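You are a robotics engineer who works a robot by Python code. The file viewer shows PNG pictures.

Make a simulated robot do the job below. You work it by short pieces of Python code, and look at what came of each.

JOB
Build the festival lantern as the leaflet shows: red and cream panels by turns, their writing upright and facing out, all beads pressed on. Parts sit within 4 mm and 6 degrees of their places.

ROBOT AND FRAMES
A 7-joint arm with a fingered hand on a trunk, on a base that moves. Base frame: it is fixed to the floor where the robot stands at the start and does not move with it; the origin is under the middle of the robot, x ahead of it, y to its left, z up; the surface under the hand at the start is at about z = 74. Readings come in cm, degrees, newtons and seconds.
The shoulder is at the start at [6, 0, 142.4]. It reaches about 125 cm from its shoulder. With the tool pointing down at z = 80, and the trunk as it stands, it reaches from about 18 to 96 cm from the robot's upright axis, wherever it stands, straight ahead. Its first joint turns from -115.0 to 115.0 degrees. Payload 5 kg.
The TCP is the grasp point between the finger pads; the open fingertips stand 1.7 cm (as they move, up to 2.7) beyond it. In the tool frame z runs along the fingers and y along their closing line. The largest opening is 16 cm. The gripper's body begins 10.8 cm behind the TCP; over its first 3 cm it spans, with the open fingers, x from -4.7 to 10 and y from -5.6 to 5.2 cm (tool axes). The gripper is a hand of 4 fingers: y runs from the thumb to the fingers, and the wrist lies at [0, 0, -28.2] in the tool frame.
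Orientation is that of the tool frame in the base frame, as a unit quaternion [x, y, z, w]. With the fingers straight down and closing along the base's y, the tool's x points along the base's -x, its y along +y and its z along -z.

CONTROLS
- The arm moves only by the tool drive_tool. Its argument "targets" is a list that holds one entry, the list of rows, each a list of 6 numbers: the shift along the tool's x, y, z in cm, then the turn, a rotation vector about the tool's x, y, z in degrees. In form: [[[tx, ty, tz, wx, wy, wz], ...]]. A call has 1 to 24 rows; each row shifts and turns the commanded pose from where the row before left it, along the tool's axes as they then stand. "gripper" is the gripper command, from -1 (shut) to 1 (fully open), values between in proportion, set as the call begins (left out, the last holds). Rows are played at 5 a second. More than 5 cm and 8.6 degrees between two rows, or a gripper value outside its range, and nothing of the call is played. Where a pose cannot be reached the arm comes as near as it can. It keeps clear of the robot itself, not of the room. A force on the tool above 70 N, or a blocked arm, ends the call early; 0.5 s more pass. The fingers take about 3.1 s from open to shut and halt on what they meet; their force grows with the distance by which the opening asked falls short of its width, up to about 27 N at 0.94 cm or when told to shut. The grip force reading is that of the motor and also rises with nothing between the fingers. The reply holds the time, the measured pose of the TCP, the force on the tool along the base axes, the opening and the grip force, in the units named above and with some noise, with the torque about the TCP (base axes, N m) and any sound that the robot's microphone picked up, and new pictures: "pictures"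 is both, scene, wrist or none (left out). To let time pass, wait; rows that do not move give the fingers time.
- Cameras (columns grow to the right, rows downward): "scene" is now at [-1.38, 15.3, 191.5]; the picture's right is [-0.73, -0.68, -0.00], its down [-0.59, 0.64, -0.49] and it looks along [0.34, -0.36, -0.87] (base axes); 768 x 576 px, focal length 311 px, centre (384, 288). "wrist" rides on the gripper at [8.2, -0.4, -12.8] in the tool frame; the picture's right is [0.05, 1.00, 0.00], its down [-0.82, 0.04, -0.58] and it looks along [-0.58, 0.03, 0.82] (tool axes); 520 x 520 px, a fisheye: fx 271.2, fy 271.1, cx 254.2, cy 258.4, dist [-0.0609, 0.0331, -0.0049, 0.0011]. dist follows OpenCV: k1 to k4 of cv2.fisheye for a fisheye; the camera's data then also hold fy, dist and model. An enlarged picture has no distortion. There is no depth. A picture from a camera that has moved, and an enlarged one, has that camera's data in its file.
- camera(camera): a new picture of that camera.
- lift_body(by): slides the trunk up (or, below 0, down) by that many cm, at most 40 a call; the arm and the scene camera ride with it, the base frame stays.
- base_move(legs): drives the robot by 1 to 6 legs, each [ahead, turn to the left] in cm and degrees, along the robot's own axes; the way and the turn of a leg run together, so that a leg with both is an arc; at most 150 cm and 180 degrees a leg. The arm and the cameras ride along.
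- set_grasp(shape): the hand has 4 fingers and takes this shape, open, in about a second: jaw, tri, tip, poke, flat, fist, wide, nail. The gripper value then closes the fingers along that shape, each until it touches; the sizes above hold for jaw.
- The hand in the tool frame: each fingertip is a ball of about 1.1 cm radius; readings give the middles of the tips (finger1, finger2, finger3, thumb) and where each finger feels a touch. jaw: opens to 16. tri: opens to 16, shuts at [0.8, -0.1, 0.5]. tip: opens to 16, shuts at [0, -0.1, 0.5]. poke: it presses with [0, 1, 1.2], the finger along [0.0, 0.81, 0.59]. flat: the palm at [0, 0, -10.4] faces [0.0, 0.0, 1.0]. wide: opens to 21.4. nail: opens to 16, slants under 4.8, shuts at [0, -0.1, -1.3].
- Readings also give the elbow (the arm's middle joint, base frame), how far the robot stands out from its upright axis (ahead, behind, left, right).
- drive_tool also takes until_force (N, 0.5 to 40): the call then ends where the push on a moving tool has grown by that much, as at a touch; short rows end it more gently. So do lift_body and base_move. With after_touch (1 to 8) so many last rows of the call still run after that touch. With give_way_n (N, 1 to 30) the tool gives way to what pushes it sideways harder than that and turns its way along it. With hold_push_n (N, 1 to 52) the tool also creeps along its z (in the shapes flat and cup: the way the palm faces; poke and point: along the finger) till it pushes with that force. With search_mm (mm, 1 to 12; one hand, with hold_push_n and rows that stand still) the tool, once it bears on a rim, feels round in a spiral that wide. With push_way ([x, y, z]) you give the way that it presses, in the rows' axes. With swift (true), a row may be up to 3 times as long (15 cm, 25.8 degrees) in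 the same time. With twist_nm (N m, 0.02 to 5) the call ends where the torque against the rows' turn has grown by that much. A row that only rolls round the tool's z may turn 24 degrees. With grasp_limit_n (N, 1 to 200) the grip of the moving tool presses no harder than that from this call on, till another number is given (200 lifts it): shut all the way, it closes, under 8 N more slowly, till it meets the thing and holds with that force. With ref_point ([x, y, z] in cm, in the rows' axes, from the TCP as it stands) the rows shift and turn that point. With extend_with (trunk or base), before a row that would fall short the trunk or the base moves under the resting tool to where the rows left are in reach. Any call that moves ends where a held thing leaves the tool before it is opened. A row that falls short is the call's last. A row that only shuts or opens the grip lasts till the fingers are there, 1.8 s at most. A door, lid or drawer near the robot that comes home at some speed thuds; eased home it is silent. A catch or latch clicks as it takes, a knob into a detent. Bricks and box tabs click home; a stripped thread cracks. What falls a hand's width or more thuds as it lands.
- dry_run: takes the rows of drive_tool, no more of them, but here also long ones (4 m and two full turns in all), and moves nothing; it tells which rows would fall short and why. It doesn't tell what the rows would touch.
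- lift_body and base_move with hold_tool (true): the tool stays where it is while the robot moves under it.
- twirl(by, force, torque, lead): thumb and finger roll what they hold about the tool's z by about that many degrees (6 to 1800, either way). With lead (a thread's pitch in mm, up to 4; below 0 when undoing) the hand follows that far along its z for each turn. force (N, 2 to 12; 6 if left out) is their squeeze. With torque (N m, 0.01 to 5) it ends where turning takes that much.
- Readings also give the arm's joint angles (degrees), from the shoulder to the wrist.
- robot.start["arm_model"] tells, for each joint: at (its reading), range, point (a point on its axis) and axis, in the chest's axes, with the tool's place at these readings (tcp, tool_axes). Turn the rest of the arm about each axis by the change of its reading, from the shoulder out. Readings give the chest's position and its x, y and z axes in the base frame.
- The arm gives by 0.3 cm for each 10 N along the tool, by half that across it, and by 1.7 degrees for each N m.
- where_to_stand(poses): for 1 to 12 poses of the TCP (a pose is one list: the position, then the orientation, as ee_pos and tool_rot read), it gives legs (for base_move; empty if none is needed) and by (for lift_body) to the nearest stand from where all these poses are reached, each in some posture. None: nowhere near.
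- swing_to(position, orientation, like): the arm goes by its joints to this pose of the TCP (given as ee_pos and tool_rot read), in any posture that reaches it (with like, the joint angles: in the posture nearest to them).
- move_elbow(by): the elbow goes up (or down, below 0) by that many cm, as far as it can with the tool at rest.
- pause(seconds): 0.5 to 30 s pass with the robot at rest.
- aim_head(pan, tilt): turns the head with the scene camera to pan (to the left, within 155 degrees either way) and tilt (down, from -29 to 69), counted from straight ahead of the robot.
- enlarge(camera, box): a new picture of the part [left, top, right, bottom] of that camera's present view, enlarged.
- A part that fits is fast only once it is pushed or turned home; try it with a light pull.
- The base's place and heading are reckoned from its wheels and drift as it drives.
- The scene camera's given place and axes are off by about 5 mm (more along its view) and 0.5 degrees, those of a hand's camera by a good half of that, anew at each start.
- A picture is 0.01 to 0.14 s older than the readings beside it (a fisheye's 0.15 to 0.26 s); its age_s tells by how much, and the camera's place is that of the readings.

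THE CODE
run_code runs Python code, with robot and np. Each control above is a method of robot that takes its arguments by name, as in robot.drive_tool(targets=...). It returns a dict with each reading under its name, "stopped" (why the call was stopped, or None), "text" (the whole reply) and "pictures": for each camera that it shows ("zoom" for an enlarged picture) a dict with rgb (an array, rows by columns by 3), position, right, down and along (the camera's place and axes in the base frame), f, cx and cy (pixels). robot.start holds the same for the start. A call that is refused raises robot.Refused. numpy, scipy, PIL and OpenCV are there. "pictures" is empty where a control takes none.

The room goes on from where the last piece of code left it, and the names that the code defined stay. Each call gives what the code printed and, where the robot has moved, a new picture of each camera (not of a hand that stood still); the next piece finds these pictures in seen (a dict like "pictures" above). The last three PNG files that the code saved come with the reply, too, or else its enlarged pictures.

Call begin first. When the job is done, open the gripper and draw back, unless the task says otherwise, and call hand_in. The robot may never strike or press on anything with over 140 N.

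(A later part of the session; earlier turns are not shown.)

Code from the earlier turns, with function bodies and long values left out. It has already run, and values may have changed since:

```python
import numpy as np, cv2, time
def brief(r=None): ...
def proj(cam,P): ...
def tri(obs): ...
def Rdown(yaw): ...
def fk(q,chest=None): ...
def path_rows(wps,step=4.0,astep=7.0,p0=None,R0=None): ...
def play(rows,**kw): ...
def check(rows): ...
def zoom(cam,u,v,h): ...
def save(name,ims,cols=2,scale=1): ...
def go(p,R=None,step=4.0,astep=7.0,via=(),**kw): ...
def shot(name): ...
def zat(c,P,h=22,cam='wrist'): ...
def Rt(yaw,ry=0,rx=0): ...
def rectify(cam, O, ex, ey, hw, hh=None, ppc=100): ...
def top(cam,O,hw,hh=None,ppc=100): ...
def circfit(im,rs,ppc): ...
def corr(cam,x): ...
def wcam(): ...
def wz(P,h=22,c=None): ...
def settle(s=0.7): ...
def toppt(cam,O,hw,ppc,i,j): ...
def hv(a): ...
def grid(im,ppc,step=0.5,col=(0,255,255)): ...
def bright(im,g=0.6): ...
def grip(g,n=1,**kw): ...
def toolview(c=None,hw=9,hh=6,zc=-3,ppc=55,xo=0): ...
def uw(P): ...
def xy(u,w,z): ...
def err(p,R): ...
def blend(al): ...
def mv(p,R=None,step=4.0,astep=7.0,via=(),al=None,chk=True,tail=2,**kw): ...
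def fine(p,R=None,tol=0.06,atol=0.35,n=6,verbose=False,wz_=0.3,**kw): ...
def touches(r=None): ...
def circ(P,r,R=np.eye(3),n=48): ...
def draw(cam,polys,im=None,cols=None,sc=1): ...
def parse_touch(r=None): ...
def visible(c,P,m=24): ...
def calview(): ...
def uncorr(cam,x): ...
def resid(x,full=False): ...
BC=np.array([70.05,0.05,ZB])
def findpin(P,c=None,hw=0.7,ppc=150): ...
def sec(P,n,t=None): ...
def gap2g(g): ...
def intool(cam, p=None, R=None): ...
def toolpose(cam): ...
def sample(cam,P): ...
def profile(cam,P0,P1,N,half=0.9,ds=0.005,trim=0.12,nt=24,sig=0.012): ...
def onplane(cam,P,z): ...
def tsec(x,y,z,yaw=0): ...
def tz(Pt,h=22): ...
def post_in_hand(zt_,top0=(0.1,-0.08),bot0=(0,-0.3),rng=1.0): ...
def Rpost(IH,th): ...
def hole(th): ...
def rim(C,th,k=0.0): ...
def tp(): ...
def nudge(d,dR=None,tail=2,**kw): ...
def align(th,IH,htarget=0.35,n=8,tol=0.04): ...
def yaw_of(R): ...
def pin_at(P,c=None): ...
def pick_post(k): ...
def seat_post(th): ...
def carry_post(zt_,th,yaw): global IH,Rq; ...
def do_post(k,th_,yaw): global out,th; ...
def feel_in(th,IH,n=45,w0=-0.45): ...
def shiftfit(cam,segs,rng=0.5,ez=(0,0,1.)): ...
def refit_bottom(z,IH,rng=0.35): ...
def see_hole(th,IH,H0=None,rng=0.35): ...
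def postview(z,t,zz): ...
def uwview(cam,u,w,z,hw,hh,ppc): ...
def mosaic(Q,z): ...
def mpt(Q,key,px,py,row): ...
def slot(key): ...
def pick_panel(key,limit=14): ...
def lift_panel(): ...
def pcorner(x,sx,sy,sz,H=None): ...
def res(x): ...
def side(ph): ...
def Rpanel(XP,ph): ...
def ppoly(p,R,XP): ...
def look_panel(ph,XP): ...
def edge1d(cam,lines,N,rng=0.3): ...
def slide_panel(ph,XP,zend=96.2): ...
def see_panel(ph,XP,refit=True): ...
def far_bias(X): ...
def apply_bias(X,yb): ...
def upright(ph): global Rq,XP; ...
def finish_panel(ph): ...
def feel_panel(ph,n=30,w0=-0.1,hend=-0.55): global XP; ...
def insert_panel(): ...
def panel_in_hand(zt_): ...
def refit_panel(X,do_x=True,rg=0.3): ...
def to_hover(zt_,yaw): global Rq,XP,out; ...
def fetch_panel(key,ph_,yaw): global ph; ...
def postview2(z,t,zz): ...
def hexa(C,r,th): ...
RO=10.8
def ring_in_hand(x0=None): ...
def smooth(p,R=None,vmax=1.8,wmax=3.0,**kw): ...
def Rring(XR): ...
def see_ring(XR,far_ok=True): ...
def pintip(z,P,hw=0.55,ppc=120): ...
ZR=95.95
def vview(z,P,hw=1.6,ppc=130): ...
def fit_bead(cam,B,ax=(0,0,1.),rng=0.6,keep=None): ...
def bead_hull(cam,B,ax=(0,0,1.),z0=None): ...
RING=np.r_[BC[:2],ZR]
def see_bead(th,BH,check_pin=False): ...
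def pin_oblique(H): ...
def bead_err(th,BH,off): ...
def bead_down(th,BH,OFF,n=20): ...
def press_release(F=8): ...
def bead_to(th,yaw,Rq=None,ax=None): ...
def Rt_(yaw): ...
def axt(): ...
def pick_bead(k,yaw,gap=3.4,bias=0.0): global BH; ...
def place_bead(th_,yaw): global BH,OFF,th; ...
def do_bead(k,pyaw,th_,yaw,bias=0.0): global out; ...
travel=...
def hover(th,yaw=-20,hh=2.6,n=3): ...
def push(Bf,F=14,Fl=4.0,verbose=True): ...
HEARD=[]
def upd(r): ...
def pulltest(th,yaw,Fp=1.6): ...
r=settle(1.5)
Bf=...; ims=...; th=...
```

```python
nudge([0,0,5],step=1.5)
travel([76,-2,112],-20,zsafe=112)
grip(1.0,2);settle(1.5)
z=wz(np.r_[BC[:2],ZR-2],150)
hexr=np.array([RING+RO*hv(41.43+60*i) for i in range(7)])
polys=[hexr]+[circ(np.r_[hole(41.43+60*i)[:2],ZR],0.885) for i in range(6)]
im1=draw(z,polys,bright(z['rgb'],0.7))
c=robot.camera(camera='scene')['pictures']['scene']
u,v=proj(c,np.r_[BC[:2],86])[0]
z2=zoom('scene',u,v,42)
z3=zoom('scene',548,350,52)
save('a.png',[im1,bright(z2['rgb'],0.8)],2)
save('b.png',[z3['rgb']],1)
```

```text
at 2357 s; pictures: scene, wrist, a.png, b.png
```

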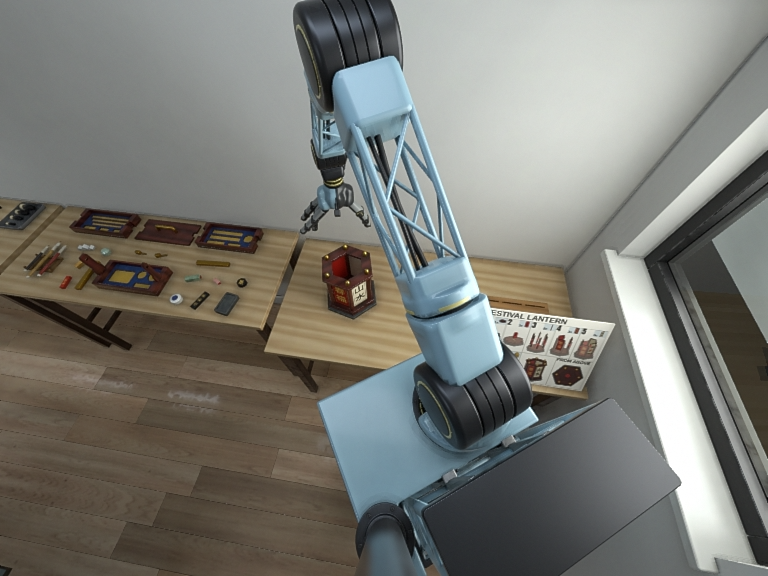

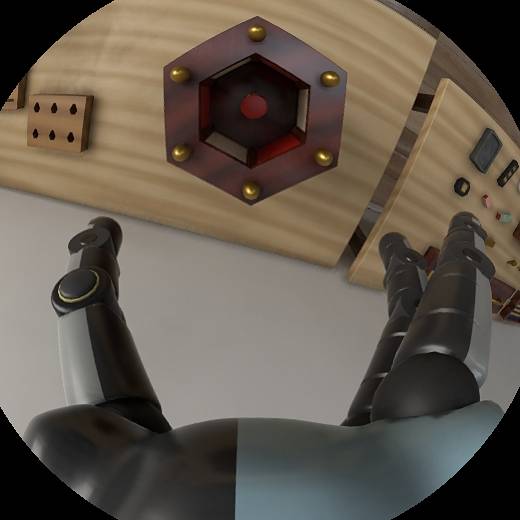

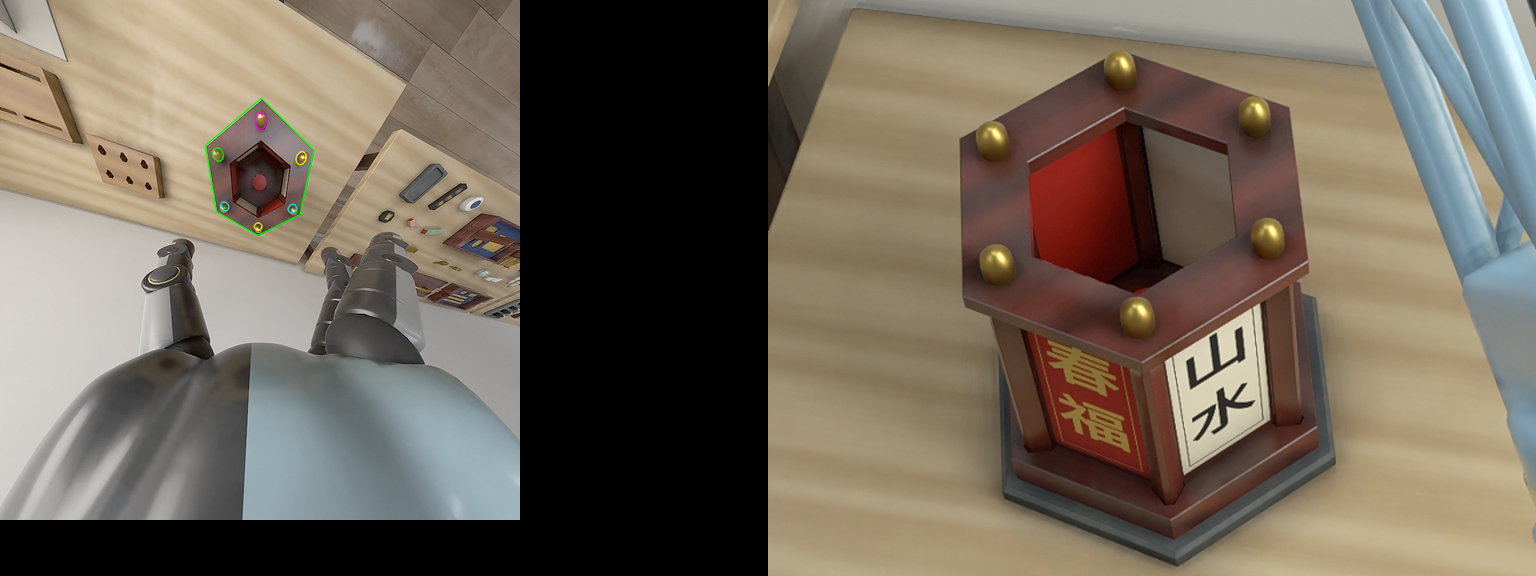

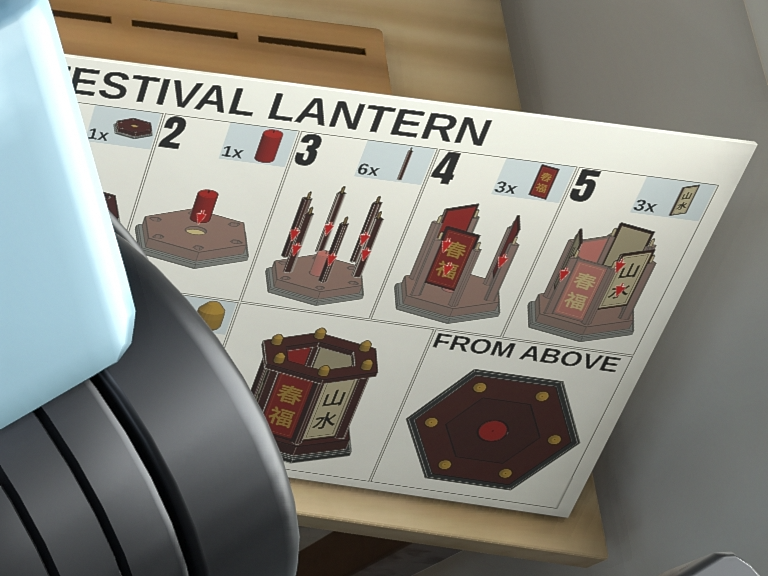

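```python
mv([72,0,120],Rdown(-20),step=2.5)
mv([52,6,120],Rdown(-20),step=3);r=settle(1.5);brief();print(HEARD)
c=robot.camera(camera='scene')['pictures']['scene']
u,v=proj(c,np.r_[BC[:2],86])[0]
save('a.png',[bright(zoom('scene',u,v,48)['rgb'],0.8)],1)
```

```text
t 2362.2 pos [51.83, 6.67, 119.94] rot [0.177, 0.984, 0.0, 0.001] F [-0.6, -0.7, 0.3] T [0.03, -0.04, 0.04] gap 15.79 gf 0.0 stop None
[(2135.5, 'heard: pop'), (2206.9, 'heard: snap')]
at 2362 s; pictures: scene, wrist, a.png
```

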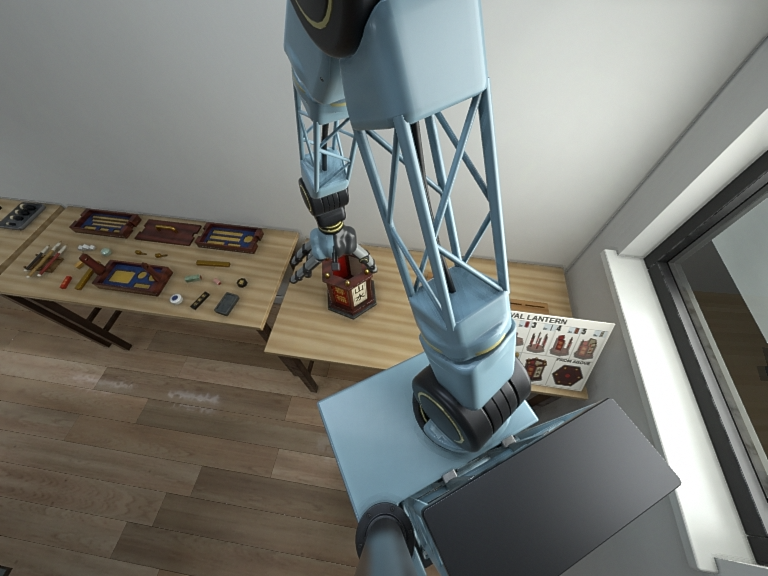

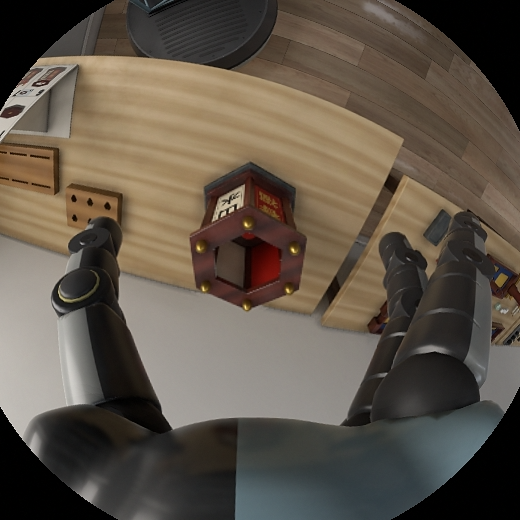

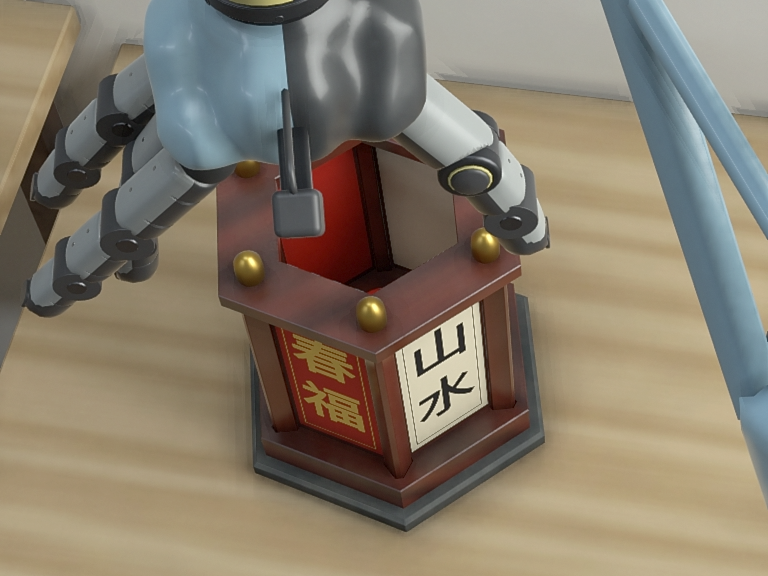

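Request:
hand_in()

```text
Handed in.
```

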